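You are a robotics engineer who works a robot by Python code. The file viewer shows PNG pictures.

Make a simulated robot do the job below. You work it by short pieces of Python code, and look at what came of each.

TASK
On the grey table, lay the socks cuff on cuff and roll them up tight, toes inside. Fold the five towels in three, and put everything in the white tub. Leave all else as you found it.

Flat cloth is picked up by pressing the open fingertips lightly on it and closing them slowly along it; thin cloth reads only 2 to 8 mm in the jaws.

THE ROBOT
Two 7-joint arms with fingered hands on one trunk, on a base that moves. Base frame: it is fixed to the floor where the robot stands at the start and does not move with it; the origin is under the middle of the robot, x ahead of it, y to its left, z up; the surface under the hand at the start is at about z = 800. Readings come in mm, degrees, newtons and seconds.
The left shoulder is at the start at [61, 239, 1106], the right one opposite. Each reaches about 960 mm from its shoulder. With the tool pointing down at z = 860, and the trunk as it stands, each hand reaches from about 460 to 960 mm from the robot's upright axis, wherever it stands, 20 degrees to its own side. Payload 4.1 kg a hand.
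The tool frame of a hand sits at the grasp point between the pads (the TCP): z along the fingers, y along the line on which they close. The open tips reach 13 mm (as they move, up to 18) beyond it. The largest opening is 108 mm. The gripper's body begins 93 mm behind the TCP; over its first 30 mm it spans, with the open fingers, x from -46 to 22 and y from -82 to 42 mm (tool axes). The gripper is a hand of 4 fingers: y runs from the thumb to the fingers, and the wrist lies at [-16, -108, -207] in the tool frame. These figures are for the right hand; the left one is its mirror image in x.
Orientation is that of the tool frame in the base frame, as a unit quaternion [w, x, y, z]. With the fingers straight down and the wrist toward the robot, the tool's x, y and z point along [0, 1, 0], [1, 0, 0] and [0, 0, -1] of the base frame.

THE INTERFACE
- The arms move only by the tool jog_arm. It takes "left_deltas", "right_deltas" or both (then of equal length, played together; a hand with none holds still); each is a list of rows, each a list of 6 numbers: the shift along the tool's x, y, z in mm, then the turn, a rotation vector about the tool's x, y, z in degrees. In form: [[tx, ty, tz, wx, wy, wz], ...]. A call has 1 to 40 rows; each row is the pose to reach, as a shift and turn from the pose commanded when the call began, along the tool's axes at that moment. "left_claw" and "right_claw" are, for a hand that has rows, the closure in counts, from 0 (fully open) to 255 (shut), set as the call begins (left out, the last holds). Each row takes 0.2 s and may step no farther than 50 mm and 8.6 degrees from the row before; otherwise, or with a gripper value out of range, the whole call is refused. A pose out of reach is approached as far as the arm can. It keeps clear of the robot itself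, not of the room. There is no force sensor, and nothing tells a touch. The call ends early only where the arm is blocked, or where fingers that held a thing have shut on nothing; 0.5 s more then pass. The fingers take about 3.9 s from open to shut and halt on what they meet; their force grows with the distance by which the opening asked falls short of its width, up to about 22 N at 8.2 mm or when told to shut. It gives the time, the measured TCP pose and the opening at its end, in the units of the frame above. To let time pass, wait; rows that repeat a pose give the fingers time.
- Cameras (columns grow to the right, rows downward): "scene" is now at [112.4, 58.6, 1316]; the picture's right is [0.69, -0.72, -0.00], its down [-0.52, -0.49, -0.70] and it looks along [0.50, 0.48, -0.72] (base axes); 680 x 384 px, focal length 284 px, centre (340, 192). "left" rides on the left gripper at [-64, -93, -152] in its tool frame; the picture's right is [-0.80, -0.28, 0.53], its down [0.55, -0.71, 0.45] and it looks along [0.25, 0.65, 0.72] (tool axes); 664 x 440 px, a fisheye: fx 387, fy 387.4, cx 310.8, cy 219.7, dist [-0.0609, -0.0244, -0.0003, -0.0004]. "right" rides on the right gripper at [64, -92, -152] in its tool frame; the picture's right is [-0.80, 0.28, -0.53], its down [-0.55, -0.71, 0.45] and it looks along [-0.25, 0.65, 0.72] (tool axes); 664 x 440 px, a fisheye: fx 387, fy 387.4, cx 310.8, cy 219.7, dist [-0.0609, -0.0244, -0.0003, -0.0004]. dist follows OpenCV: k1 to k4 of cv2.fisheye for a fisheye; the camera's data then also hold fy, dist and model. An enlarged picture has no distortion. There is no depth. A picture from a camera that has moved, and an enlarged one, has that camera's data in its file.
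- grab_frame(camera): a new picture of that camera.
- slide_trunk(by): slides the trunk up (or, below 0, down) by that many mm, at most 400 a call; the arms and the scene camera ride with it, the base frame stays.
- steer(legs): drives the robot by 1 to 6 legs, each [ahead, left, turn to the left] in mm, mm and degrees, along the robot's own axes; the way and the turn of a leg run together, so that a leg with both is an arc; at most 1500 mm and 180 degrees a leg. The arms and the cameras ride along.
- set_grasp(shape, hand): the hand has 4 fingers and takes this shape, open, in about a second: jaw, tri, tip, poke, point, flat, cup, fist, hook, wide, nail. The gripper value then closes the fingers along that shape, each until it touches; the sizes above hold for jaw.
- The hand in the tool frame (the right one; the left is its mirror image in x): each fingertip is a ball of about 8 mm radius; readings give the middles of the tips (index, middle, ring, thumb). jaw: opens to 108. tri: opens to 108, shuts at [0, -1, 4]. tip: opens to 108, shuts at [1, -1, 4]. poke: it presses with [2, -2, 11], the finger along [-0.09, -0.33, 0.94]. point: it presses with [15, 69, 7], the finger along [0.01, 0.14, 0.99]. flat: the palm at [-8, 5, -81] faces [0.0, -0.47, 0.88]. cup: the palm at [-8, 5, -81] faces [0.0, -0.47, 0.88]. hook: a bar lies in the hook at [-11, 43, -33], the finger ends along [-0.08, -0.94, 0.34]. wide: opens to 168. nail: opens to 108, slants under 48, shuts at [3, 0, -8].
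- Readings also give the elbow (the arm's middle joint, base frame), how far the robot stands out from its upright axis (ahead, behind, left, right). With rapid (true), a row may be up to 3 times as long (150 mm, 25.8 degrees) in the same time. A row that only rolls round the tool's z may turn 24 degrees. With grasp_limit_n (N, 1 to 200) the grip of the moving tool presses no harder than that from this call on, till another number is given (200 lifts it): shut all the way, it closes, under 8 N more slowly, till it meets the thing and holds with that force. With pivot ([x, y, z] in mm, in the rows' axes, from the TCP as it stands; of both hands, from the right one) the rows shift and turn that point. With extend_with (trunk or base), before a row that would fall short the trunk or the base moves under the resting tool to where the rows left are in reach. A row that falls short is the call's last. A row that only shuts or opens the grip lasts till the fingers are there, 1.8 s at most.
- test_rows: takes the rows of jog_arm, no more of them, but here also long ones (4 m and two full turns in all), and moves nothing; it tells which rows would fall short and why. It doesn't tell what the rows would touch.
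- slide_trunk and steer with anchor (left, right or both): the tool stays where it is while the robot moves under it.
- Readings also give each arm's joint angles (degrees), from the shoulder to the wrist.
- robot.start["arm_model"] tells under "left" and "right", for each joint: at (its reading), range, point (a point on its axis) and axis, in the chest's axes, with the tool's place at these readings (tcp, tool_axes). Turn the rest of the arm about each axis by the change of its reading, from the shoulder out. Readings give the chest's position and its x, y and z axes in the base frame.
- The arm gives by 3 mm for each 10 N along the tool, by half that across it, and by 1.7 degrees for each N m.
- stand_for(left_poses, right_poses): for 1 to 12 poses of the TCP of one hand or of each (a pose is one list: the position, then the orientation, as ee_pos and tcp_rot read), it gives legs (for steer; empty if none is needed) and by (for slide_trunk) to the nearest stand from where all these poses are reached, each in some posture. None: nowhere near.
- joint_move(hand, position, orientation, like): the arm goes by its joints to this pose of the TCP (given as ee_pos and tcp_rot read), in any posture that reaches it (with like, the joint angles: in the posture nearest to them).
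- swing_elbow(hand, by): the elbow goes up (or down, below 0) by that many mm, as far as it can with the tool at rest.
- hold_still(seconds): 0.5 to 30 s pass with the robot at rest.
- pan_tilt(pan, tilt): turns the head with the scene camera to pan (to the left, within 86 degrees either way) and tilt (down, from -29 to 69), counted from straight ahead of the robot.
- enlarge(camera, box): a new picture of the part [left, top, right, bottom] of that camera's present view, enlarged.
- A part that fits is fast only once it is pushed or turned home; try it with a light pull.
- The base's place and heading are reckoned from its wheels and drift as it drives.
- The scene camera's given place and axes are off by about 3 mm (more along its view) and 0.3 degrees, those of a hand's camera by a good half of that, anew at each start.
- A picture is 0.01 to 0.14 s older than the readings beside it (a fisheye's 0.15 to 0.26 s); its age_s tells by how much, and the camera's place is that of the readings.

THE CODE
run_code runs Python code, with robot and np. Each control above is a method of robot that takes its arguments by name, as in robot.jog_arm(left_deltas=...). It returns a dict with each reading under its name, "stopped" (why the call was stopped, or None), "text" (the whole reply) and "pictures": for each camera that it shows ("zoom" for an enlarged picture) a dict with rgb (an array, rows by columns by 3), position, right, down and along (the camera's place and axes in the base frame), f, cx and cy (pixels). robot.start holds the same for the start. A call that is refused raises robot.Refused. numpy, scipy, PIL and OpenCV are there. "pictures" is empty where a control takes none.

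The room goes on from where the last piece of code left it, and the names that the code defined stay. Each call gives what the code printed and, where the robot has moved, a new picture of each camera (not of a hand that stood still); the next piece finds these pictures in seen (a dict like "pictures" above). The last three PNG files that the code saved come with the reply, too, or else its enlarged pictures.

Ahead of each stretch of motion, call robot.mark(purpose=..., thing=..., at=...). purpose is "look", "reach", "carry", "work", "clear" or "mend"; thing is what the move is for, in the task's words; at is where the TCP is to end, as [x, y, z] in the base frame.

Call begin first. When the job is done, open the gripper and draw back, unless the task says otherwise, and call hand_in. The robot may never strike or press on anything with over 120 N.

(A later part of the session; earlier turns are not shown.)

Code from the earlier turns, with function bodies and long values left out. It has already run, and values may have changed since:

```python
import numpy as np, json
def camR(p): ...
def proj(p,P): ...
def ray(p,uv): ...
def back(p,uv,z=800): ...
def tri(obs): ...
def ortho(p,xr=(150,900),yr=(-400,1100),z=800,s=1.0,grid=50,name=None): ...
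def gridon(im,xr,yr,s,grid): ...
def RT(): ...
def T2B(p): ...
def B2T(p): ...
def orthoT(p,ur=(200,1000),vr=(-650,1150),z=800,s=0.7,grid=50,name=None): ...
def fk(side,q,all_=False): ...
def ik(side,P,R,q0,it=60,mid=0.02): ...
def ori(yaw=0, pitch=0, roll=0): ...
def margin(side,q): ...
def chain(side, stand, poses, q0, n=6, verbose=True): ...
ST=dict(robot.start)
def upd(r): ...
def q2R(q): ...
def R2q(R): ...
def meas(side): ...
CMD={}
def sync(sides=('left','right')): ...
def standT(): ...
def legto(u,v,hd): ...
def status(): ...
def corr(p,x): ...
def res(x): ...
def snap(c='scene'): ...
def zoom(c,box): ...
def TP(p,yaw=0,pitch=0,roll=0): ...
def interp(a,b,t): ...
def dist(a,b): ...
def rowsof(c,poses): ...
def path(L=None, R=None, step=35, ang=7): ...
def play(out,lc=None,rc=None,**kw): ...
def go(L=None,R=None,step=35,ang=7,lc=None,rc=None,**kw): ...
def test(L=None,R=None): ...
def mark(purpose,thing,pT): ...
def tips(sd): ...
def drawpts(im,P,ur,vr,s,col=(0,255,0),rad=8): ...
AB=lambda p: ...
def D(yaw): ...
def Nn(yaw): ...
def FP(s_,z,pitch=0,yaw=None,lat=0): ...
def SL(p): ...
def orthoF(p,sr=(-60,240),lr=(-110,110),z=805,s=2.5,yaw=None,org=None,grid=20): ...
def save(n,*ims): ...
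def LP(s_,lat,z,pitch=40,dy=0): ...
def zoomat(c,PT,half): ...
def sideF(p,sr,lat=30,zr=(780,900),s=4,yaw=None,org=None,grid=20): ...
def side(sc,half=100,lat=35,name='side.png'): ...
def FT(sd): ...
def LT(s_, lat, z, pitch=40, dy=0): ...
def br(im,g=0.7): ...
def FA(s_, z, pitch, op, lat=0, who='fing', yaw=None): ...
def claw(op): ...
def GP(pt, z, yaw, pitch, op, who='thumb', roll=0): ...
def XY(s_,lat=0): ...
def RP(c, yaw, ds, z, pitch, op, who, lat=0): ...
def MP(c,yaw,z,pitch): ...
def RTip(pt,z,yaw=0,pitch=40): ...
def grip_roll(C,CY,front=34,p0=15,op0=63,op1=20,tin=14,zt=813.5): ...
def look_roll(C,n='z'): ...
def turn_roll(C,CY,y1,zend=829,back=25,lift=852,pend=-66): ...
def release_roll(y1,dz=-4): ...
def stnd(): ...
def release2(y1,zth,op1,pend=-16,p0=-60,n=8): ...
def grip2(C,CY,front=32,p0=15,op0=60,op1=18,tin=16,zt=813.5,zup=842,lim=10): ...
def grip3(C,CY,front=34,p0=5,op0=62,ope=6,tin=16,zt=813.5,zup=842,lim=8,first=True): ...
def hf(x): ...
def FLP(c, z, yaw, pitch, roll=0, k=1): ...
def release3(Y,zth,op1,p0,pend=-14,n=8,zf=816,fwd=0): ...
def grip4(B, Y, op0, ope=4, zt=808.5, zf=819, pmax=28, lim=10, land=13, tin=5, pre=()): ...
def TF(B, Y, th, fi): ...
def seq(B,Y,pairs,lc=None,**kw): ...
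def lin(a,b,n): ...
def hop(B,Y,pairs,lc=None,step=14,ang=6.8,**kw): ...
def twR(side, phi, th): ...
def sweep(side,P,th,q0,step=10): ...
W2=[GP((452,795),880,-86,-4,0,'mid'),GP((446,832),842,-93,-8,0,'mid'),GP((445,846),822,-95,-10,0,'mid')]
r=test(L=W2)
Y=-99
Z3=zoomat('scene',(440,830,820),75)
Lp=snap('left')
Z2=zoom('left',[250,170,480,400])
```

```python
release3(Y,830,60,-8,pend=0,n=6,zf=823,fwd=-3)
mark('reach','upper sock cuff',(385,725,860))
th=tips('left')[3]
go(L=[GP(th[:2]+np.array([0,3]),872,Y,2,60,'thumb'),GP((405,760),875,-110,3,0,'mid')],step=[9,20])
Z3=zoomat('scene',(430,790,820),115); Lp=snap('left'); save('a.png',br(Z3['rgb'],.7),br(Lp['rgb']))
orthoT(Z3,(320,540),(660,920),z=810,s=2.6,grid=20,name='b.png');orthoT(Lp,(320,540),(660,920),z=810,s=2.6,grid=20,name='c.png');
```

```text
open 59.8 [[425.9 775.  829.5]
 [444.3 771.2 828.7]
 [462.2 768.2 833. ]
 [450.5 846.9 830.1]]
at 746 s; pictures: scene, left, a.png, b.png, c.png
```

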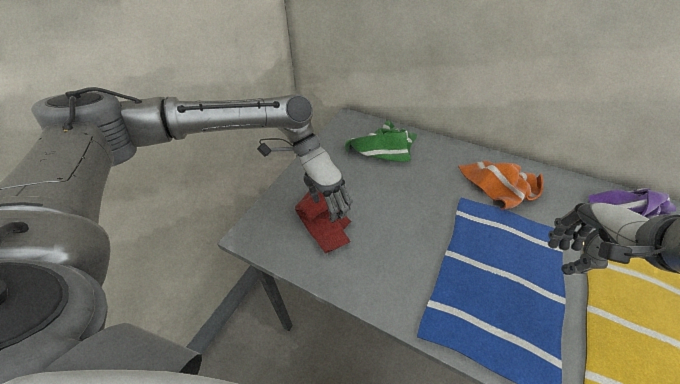

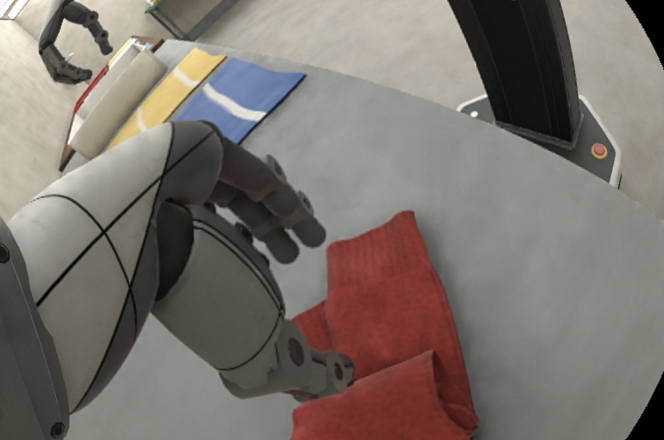

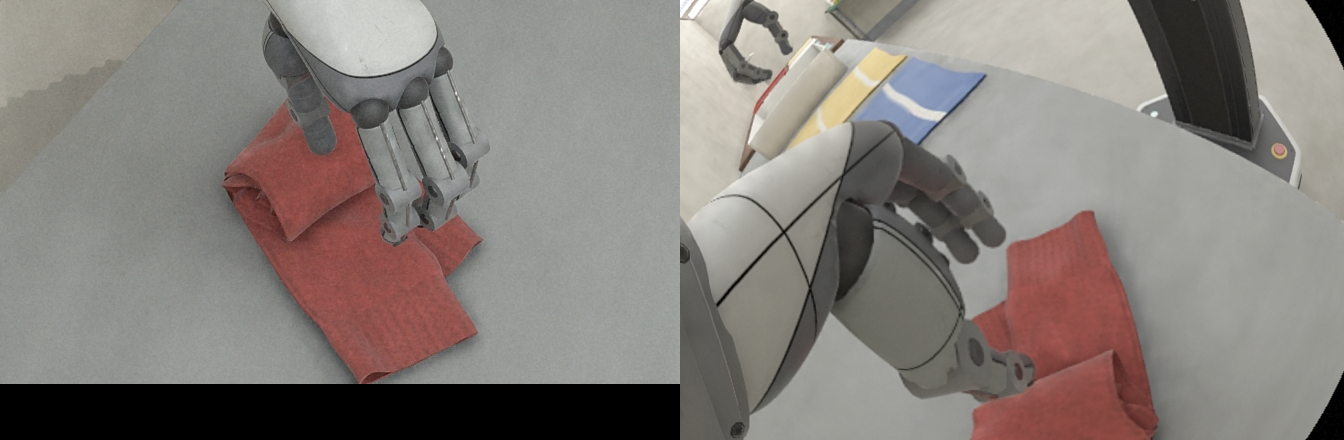

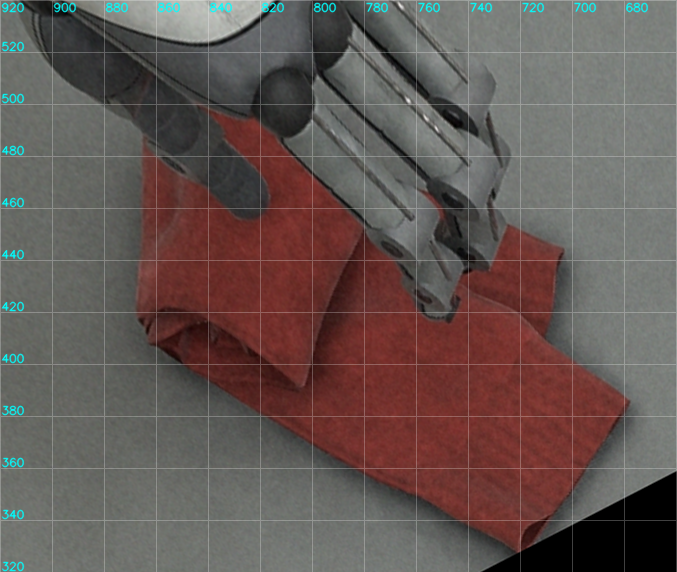

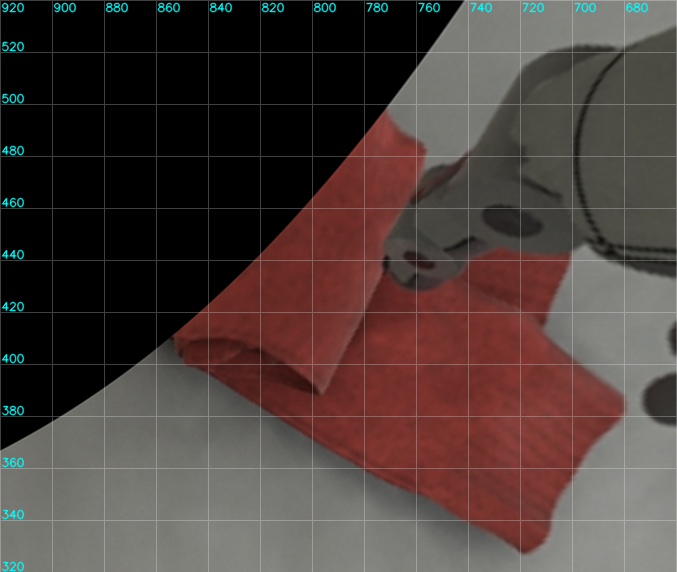

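```python
Cc=np.array([369,720.])
W=[GP((375,728),850,-121,3,0,'mid'),GP(Cc,826,-123,3,0,'mid'),GP(Cc,811,-123,3,0,'mid')]
r=test(L=W)
if 'every row' in r['text']:
    ok=go(L=W,step=[10,8,6],lc=claw(26))
    print(ok,ST['left_opening'])
    if ok:
        play({'left':[CMD['left']]*7},lc=255,grasp_limit_n=8)
        mark('work','socks: lay cuff on cuff',(424,737,822))
        go(L=[GP(Cc+np.array([4,4]),836,-122,3,0,'mid'),GP((400,733),842,-113,3,0,'mid')],step=8,ang=4)
Z3=zoomat('scene',(430,790,820),115); Lp=snap('left'); save('a.png',br(Z3['rgb'],.7),br(Lp['rgb']))
orthoT(Z3,(320,540),(660,920),z=810,s=2.6,grid=20,name='b.png');orthoT(Lp,(320,540),(660,920),z=808,s=2.6,grid=20,name='c.png');
```

```text
every row is in reach
left fingertips at the last pose, as now bent (base frame): [[137.0, 761.0, 813.0], [155.0, 754.0, 813.0], [172.0, 749.0, 817.0], [171.0, 829.0, 810.0]]
True 26.1
at 754 s; pictures: scene, left, a.png, b.png, c.png
```

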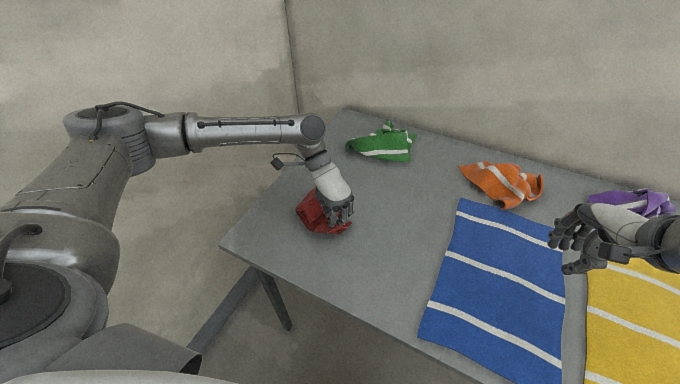

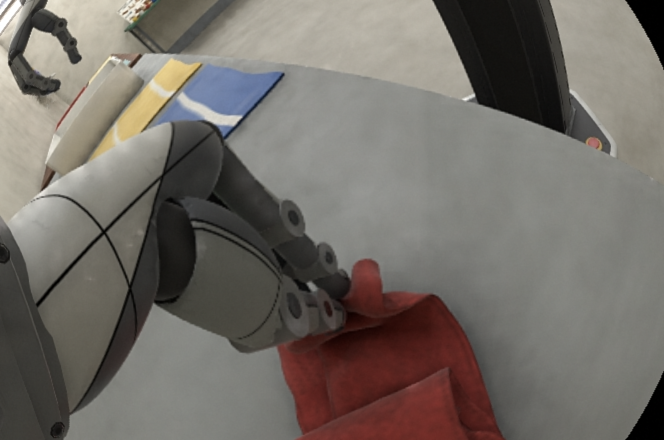

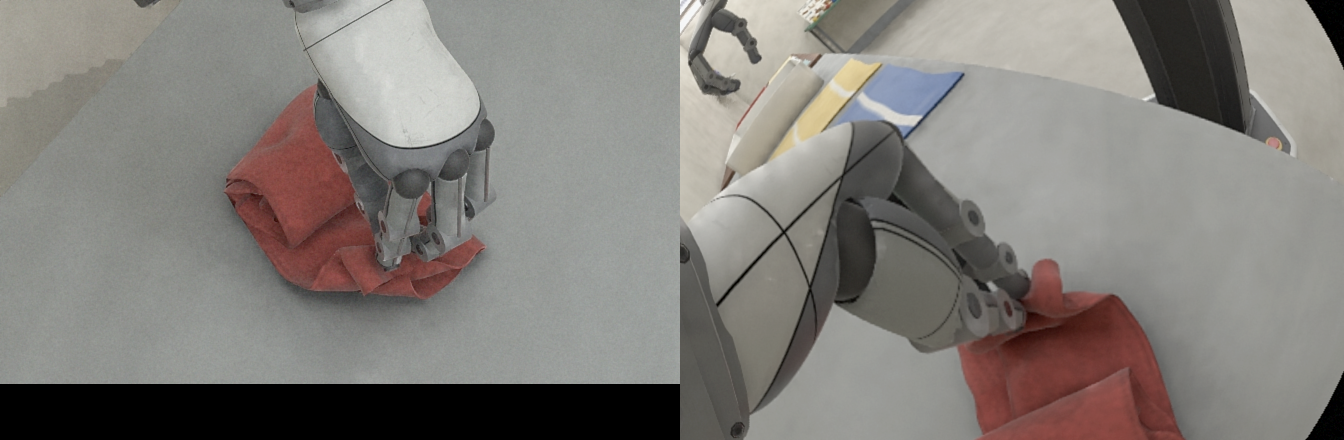

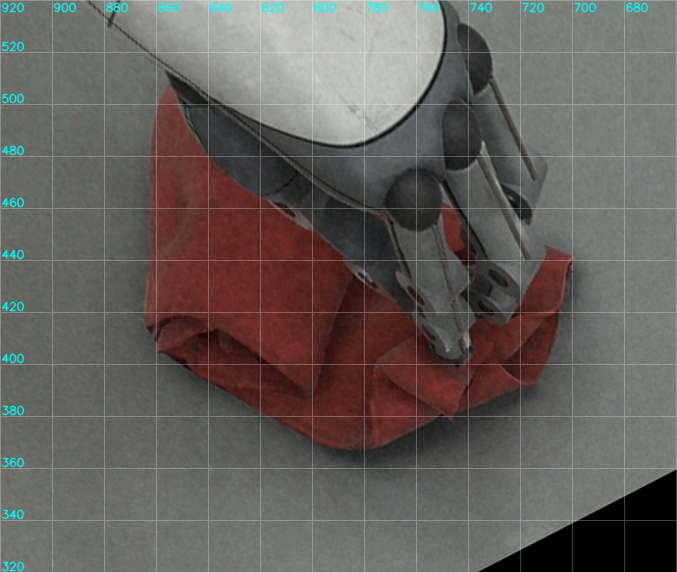

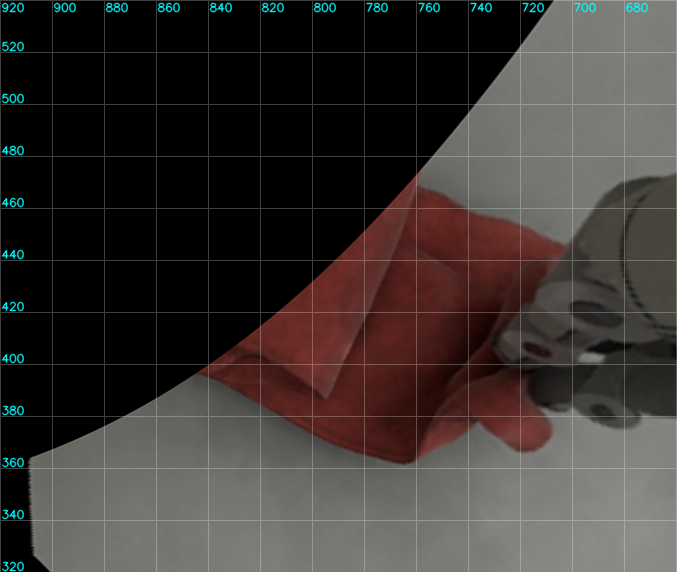

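```python
go(L=[GP((418,730),834,-108,3,0,'mid'),GP((421,728),821,-107,3,0,'mid')],step=7,ang=4)
play({'left':[GP((421,728-0.8*i),821+1.0*i,-107,3,0,'mid') for i in range(1,5)]},lc=claw(24))
mark('reach','sock roll: back edge',(440,850,825))
W=[GP((421,726),862,-107,3,0,'mid'),GP((445,870),885,-102,8,0,'mid')]
go(L=W,step=[12,24],lc=claw(30))
Z3=zoomat('scene',(430,790,820),105); Lp=snap('left'); save('a.png',br(Z3['rgb'],.7),br(Lp['rgb']))
orthoT(Z3,(320,540),(660,920),z=815,s=2.6,grid=20,name='b.png');orthoT(Lp,(320,540),(660,920),z=815,s=2.6,grid=20,name='c.png');
```

```text
at 760 s; pictures: scene, left, a.png, b.png, c.png
```

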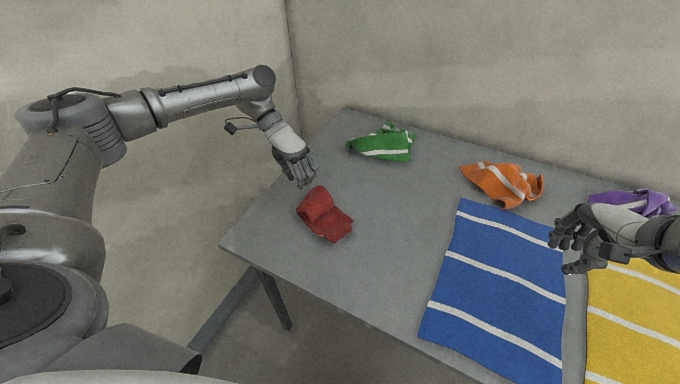

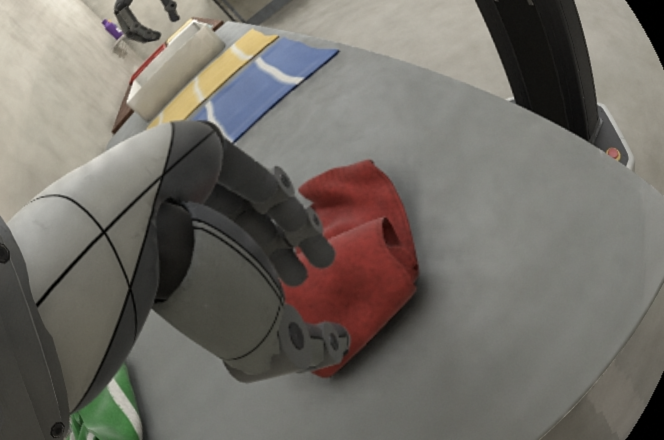

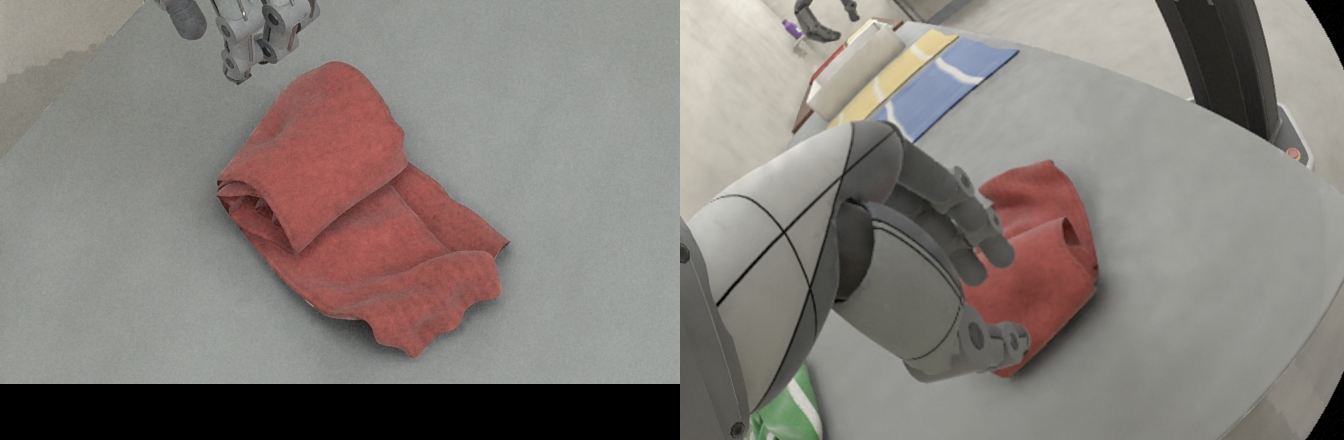

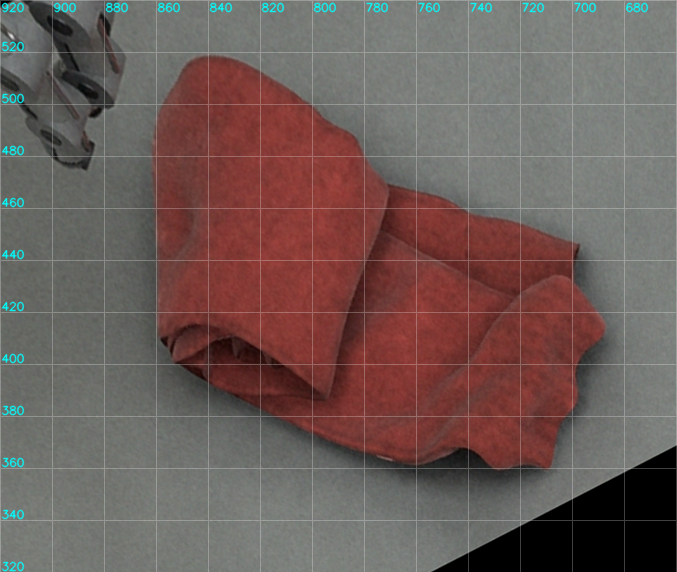

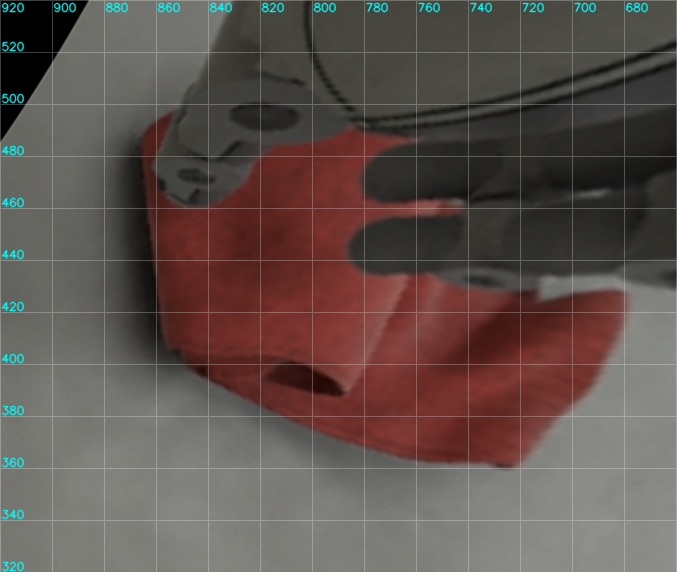

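```python
Y=-100; fp=np.array([434,819.]); op0=39
W=[GP(fp+np.array([1,4]),858,Y,10,op0,'fing'),GP(fp,835,Y,10,op0,'fing'),GP(fp,818.5,Y,9,op0,'fing')]
r=test(L=W)
if 'every row' in r['text']:
    ok=go(L=W,step=[10,8,5],lc=claw(op0)); print(ST['left_opening'],tips('left'))
Z3=zoomat('scene',(440,825,820),70); Z2=zoom('left',[250,170,480,400]); save('a.png',br(Z3['rgb'],.7)); save('b.png',br(Z2['rgb'],.7))
```

```text
every row is in reach
left fingertips at the last pose, as now bent (base frame): [[182.0, 910.0, 818.0], [201.0, 913.0, 818.0], [219.0, 914.0, 822.0], [188.0, 956.0, 812.0]]
37.6 [[427.2 820.1 822.7]
 [445.  817.5 823. ]
 [462.  814.2 827.9]
 [446.  872.2 815.3]]
at 763 s; pictures: scene, left, a.png, b.png
```

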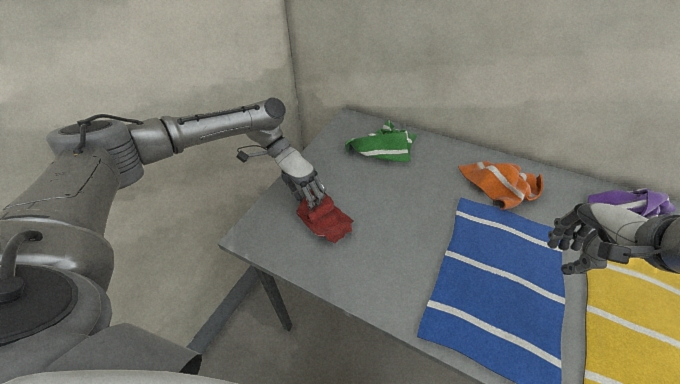

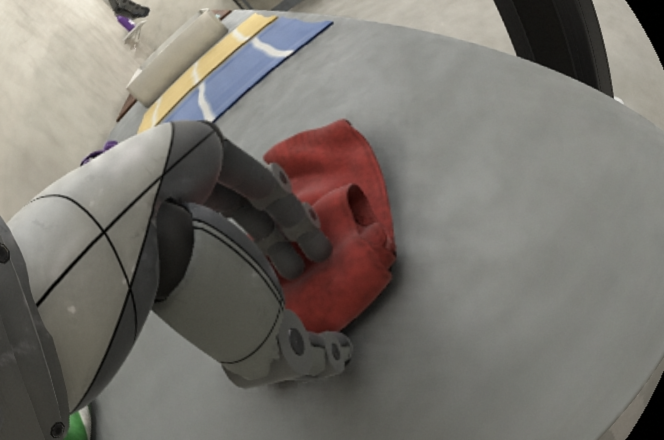

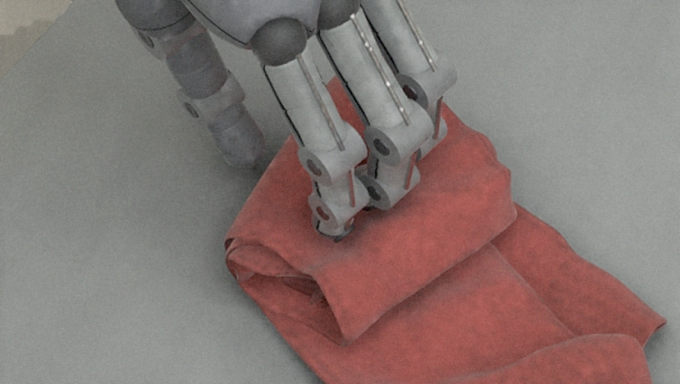

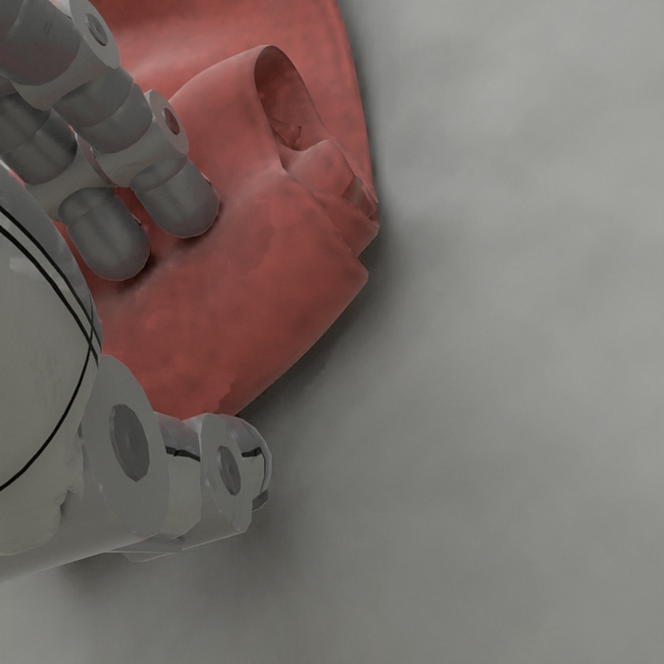

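```python
rows=[GP(fp,818.5,Y,13,38,'fing')]
play({'left':rows})
rows=[]
for i in range(8):
    op=max(8,38-5.6*(i+0.5)); p=np.degrees(np.arcsin(min(0.36,(11.5-0.3*i)/(op+16))))
    rows.append(GP(fp+np.array([0,0.4*i]),818.5,Y,max(13,p),op,'fing'))
r=robot.test_rows(left_deltas=rowsof(CMD['left'],rows)); print(r['text'][:100])
if 'every row' in r['text']:
    play({'left':rows+[rows[-1]]},lc=255,grasp_limit_n=16)
print(ST['left_opening'],tips('left')); status()
Z3=zoomat('scene',(440,825,820),70); Z2=zoom('left',[250,170,480,400]); save('a.png',br(Z3['rgb'],.7)); save('b.png',br(Z2['rgb'],.7))
```

```text
every row is in reach
left fingertips at the last pose, as now bent (base frame): [[184.0, 894.0, 82
7.8 [[425.1 818.8 822.2]
 [443.2 812.9 826.6]
 [463.3 817.2 825.9]
 [435.1 837.  817.4]]
t 765.8 stand [-92.9 476.1   9.4] chest z 1228.6 out [700.0, 290.0, 570.0, 660.0]
left [437.  834.4 821.5] yaw -100 pitch 21 open 7.8 cmd-err [ 0.8 -0.   3.2] q [ 49.  54. -56.  72. 133. -80. -98.] elb [ 164. 1021. 1108.]
right [ 418.   297.7 1004.8] yaw 15 pitch 0 open 28.6 cmd-err [-2.  -2.3  0.8] q [  68.   88.  -68.  136. -122.   63. -111.] elb [ 241.  -61. 1302.]
at 766 s; pictures: scene, left, a.png, b.png
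```

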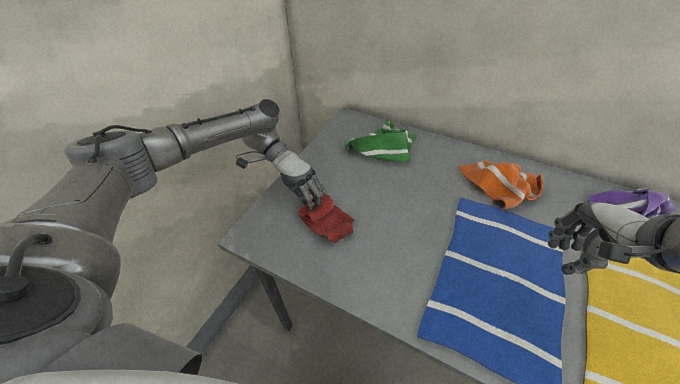

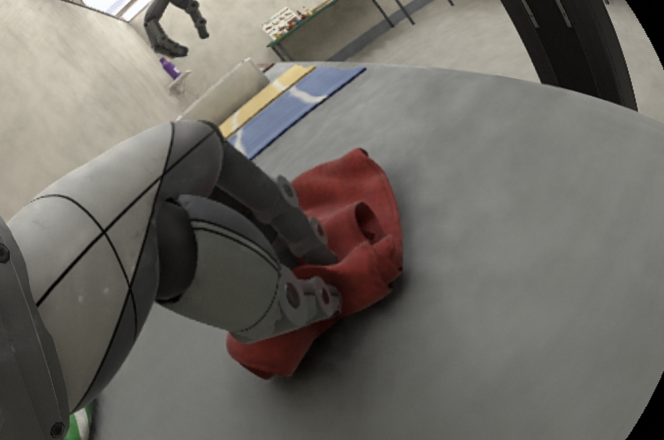

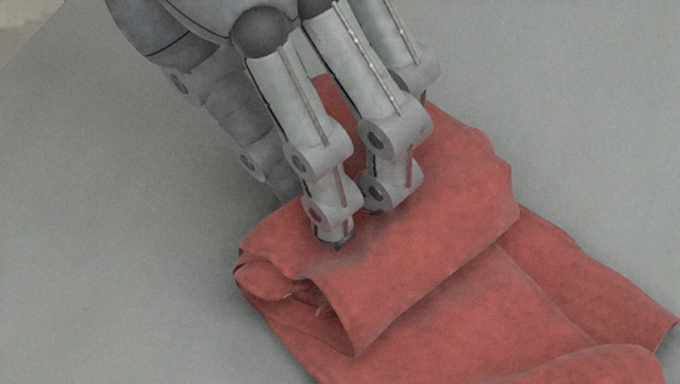

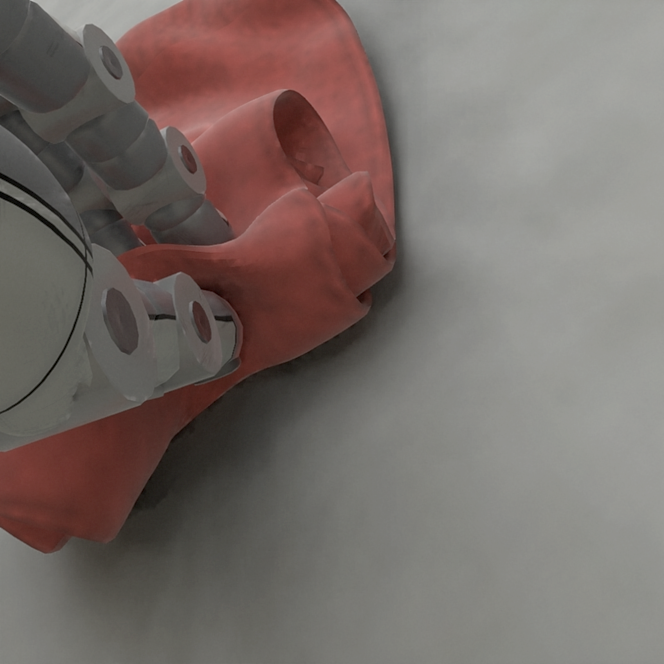

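```python
mark('work','socks: roll over onto the cuffs',(418,718,831))
W=[GP((435,820),838,-101,10,0,'mid'),GP((431,797),858,-102,-10,0,'mid'),GP((426,768),862,-103,-32,0,'mid')]
r=test(L=W+[GP((421,735),845,-104,-52,0,'mid'),GP((418,718),831,-104,-60,0,'mid')])
if 'every row' in r['text']: go(L=W,step=8,ang=5)
print(ST['left_opening'])
Z3=zoomat('scene',(420,770,825),80); Z2=zoom('left',[250,150,500,400]); save('a.png',br(Z3['rgb'],.7)); save('b.png',br(Z2['rgb'],.7))
```

```text
every row is in reach
left fingertips at the last pose, as now bent (base frame): [[195.0, 797.0, 816.0], [214.0, 794.0, 814.0], [231.0, 797.0, 823.0], [202.0, 805.0, 834.0]]
6.3
at 770 s; pictures: scene, left, a.png, b.png
```

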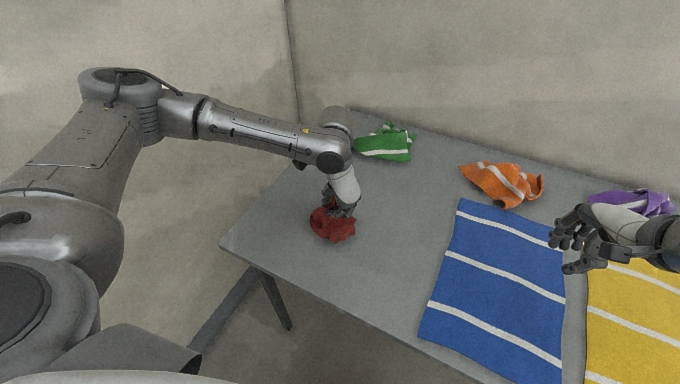

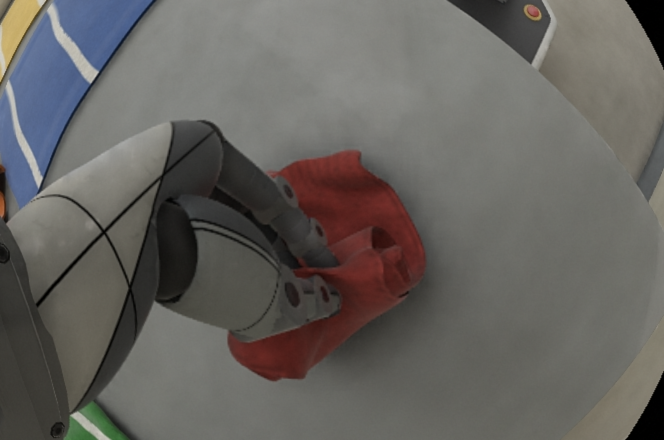

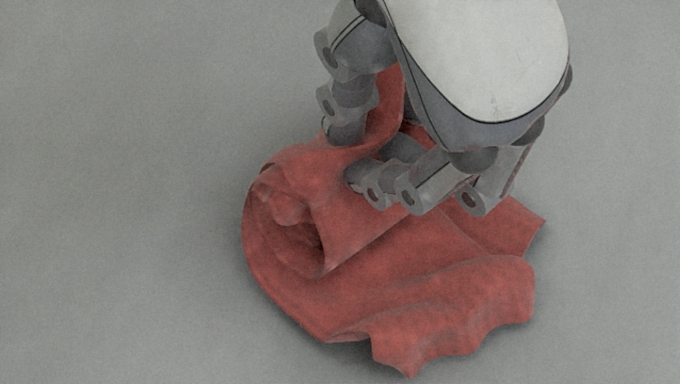

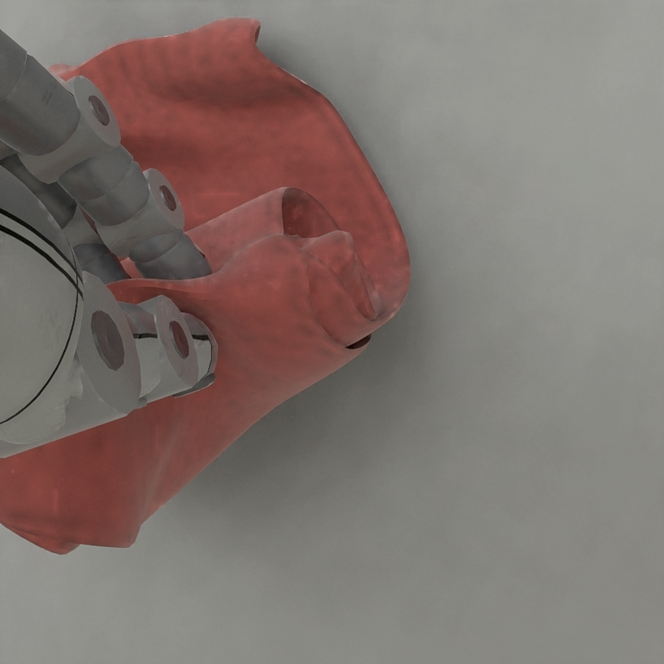

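```python
for n_,obs in (('nose near',[(Z3,(328,272)),(Z2,(292,190))]),('B cuff near',[(Z3,(412,376)),(Z2,(255,22))]),('back loop',[(Z3,(248,205)),(Z2,(375,335))])):
    X,e=tri(obs); print(n_,B2T(X),np.round(e,1))
print(tips('left'))
```

```text
nose near [386.5 757.8 819.3] [0.1 0.1]
B cuff near [364.1 712.2 802.8] [4.5 4.5]
back loop [396.  798.9 829. ] [1.7 1.7]
[[415.2 755.7 853. ]
 [432.6 748.3 853.4]
 [449.6 749.3 861.4]
 [424.5 768.3 863.8]]
at 770 s; pictures: none, as the robot has not moved
```

```python
W=[GP((423,750),851,-104,-44,0,'mid'),GP((419,728),844,-105,-56,0,'mid'),GP((416,713),836,-105,-62,0,'mid')]
r=test(L=W)
if 'every row' in r['text']: go(L=W,step=6,ang=5)
print(ST['left_opening'],tips('left'))
Z3=zoomat('scene',(415,740,822),80); Z2=zoom('left',[250,150,500,400]); save('a.png',br(Z3['rgb'],.7)); save('b.png',br(Z2['rgb'],.7))
```

```text
every row is in reach
left fingertips at the last pose, as now bent (base frame): [[196.0, 793.0, 821.0], [214.0, 790.0, 820.0], [231.0, 791.0, 829.0], [202.0, 799.0, 838.0]]
5.0 [[406.3 706.6 822.4]
 [424.1 699.4 821.8]
 [439.3 694.7 830.4]
 [414.1 711.8 838.9]]
at 774 s; pictures: scene, left, a.png, b.png
```

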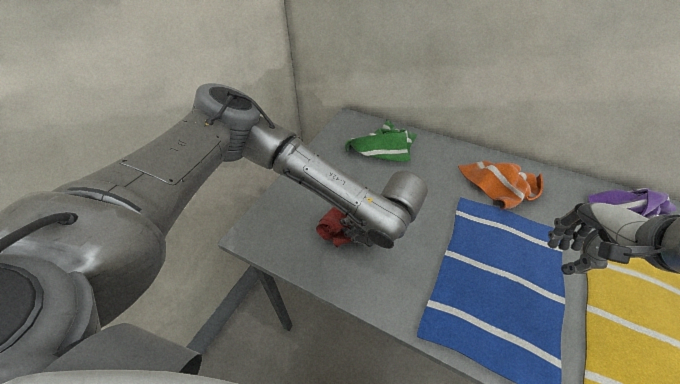

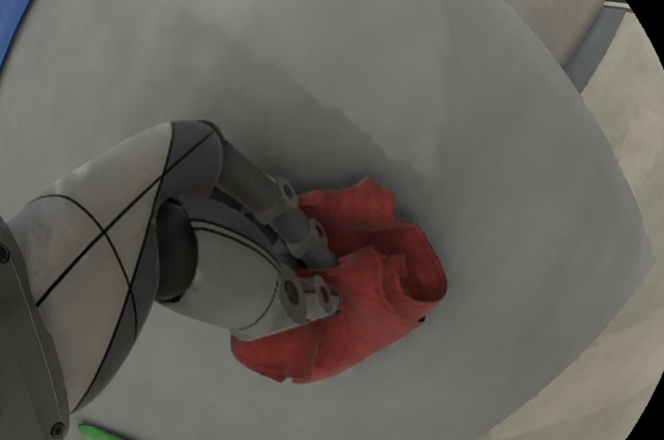

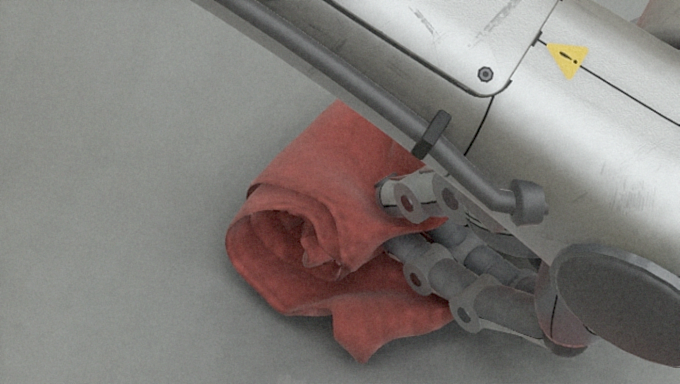

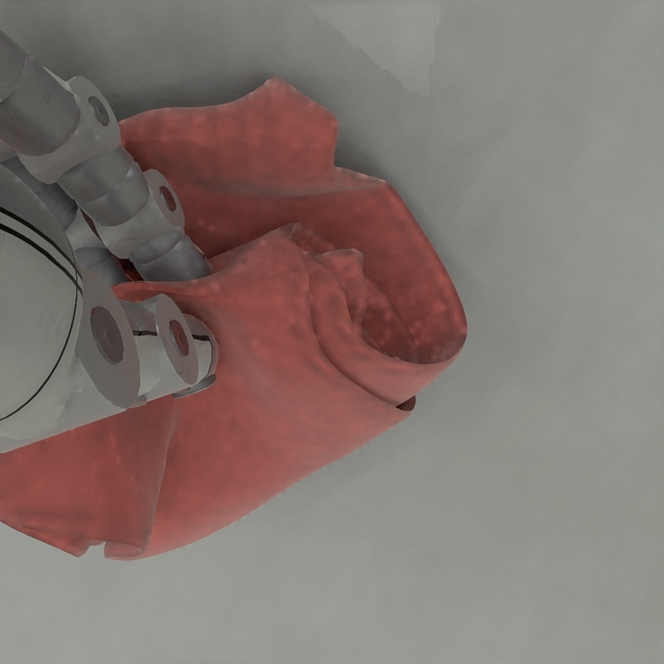

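```python
for n_,obs in (('B cuff near',[(Z3,(364,361)),(Z2,(275,80))]),('back loop B',[(Z3,(228,250)),(Z2,(463,345))]),('A edge',[(Z3,(250,190)),(Z2,(414,405))]),('front',[(Z3,(345,272)),(Z2,(292,226))])):
    X,e=tri(obs); print(n_,B2T(X),np.round(e,1))
Lp=snap('left'); orthoT(Lp,(320,540),(620,840),z=820,s=3,grid=20,name='c.png');
```

```text
B cuff near [360.2 699.9 802.2] [1. 1.]
back loop B [377.1 772.6 817.4] [4.2 4.2]
A edge [398.  773.4 825.6] [0. 0.]
front [380.8 719.1 823.5] [1.4 1.4]
at 774 s; pictures: c.png
```

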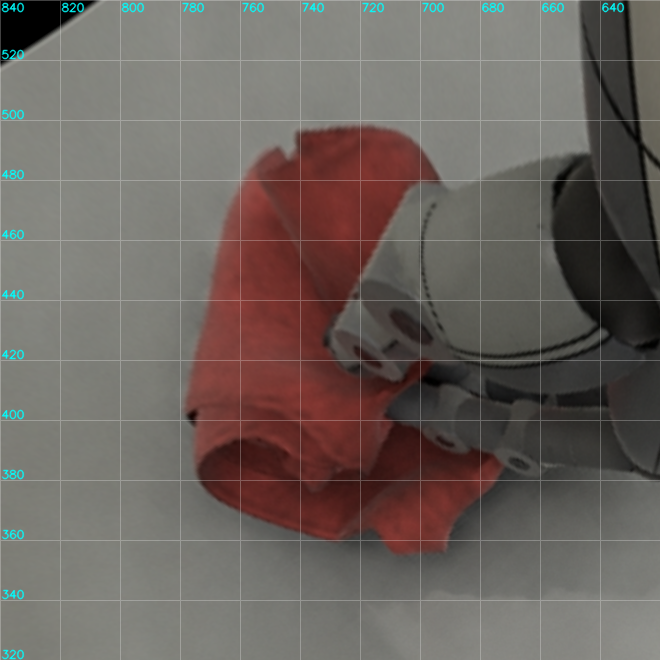

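```python
go(L=[GP((415,708),840,-106,-63,0,'mid'),GP((413,699),837,-107,-64,0,'mid'),GP((413,698),831,-107,-64,0,'mid')],step=5,ang=5)
print(tips('left'))
mark('clear','sock roll',(415,690,900))
release3(-107,830,44,-64,pend=-8,n=9,zf=815)
th=tips('left')[3]
go(L=[GP(th[:2],862,-107,-4,44,'thumb'),GP((440,800),930,-95,0,0,'mid')],step=[8,25])
Z3=zoomat('scene',(415,730,822),80); Lp=snap('left'); save('a.png',br(Z3['rgb'],.7),br(Lp['rgb'],.7))
orthoT(Z3,(320,540),(620,840),z=820,s=3,grid=20,name='c.png');
```

```text
[[403.8 693.2 820.6]
 [420.6 686.8 822.2]
 [436.9 680.4 828.6]
 [412.3 697.4 838.4]]
open 29.4 [[388.4 649.7 819.4]
 [405.5 644.7 821.5]
 [423.4 644.7 826. ]
 [410.7 690.3 828.7]]
at 782 s; pictures: scene, left, a.png, c.png
```

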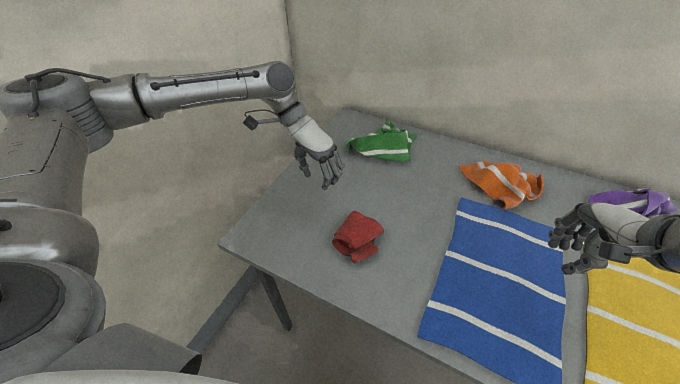

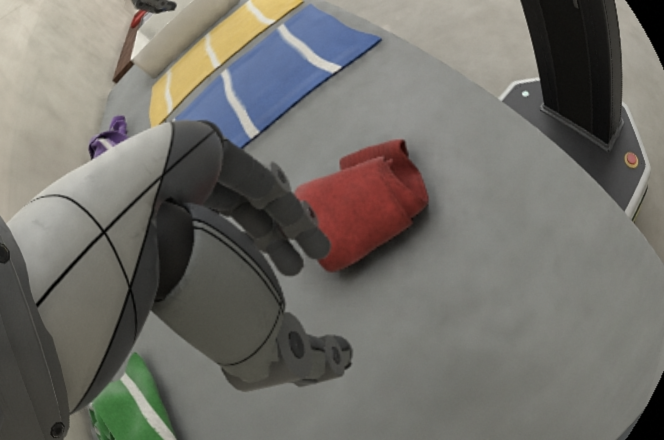

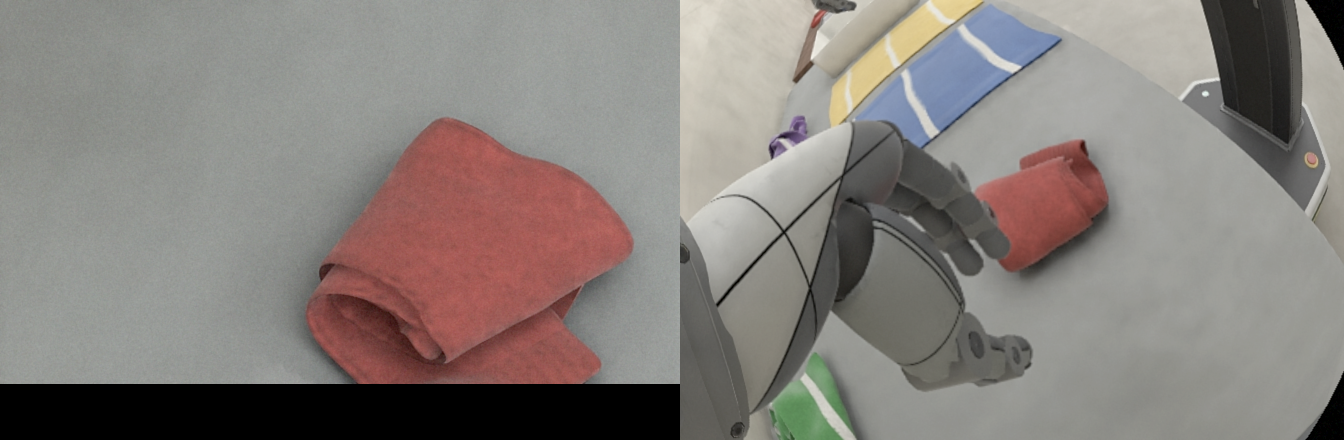

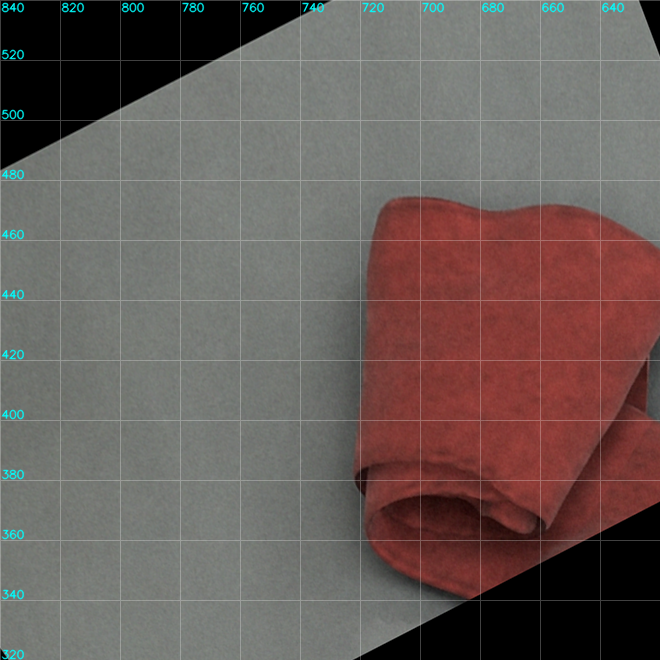

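```python
Z3=zoomat('scene',(400,660,818),85); Z2=zoom('left',[285,120,445,280]); Rp=snap('right')
save('a.png',br(Z3['rgb'],.7),br(Rp['rgb'],.7)); save('b.png',br(Z2['rgb'],.7))
o1=orthoT(Z3,(310,510),(560,760),z=815,s=3,grid=20); o2=orthoT(Z2,(310,510),(560,760),z=815,s=3,grid=20); save('c.png',o1,o2)
```

```text
at 782 s; pictures: a.png, b.png, c.png
```

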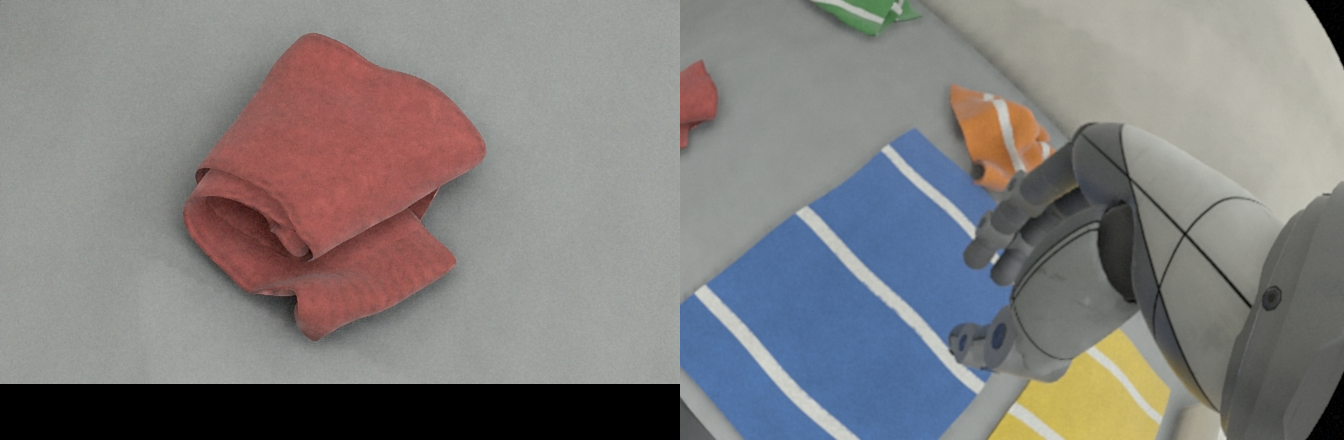

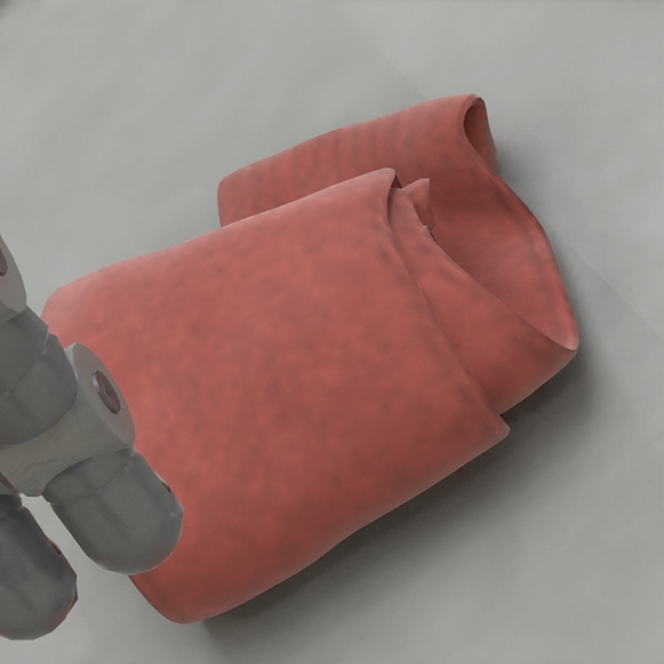

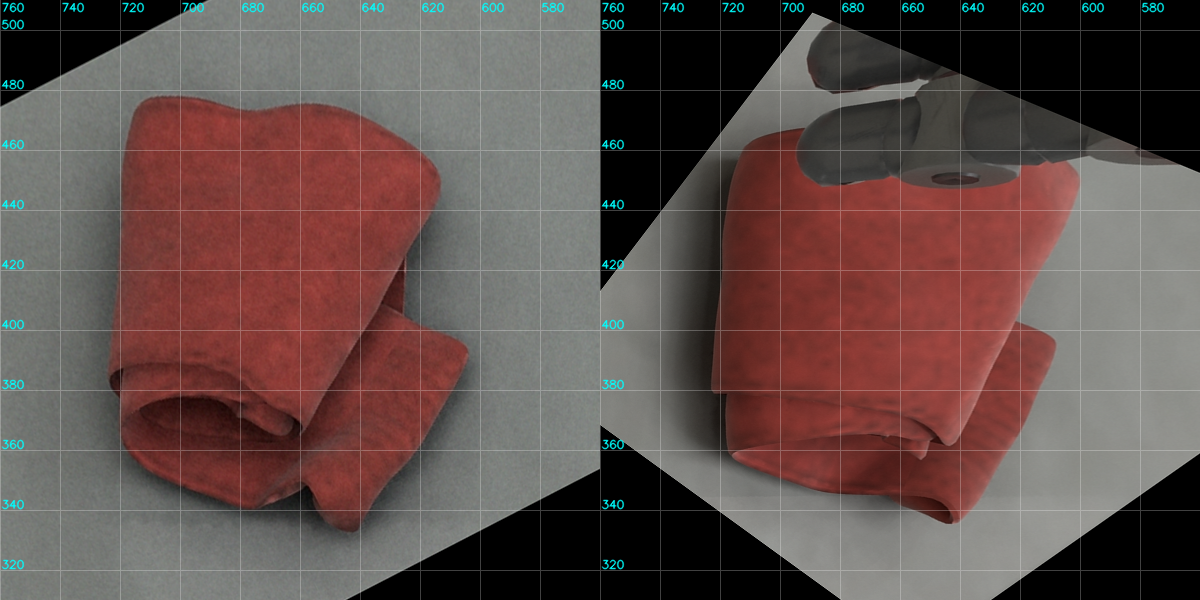

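```python
status(); print(stnd()); print(ST.keys())
print(robot.start['arm_model']['left'])
Z3=zoomat('scene',(476,325,803),300); orthoT(Z3,(220,740),(130,520),z=804,s=1.8,grid=50,name='a.png');
```

```text
t 782.3 stand [-92.9 476.1   9.4] chest z 1228.4 out [670.0, 290.0, 600.0, 660.0]
left [439.7 799.7 933.3] yaw -95 pitch -0 open 41.4 cmd-err [-0.3 -0.3 -0.7] q [ 60.  65. -61. 104. 116. -67. -63.] elb [ 156. 1051. 1200.]
right [ 418.   297.9 1004.8] yaw 15 pitch 0 open 28.6 cmd-err [-2.  -2.1  0.8] q [  68.   88.  -68.  136. -122.   63. -111.] elb [ 240.  -62. 1302.]
(np.float64(-92.85530250587401), np.float64(476.139215772596), np.float64(9.399999999999999), 1228.6)
dict_keys(['stopped', 'text', 't', 'left_ee_pos', 'left_tcp_rot', 'left_opening', 'left_shape', 'left_fingertips', 'left_joint angles', 'left_elbow', 'right_ee_pos', 'right_tcp_rot', 'right_opening', 'right_shape', 'right_fingertips', 'right_joint angles', 'right_elbow', 'trunk travel left (down, up)', 'robot x, y, heading', 'stands out', 'chest position', 'chest axes', 'head pan, tilt', 'pictures', 'arm_model', "left joints allow a turn about the tool's z of", "right joints allow a turn about the tool's z of", 'stopped in row 5 (left hand)'])
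{'at': [-23.64, 71.89, 43.3, 134.95, 75.57, -81.68, 26.36], 'range': [[-66.0, 170.0], [-23.0, 147.0], [-147.0, 147.0], [2.0, 144.0], [-164.0, 164.0], [-115.0, 115.0], [-172.0, 172.0]], 'point': [[66.7, 163.4, 0.8], [58.0, 236.5, 2.7], [31.5, 344.1, -27.5], [-2.4, 605.0, -87.6], [96.1, 586.3, -41.7], [297.2, 545.8, 70.4], [330.5, 546.0, 26.6]], 'axis': [[0.0009, -0.9547, -0.2974], [0.9172, 0.1193, -0.3802], [0.2309, -0.9367, 0.2632], [0.3927, -0.1578, -0.906], [-0.7932, 0.4405, -0.4205], [-0.3529, -0.8952, -0.272], [-0.6058, -0.0029, 0.7956]], 'slides': [False, False, False, False, False, False, False], 'tcp': [406.4, 530.3, -136.1], 'tool_axes': [[-0.0004, 1.0, 0.0034], [1.0, 0.0004, 0.005], [0.005, 0.0034, -1.0]]}
at 782 s; pictures: a.png
```

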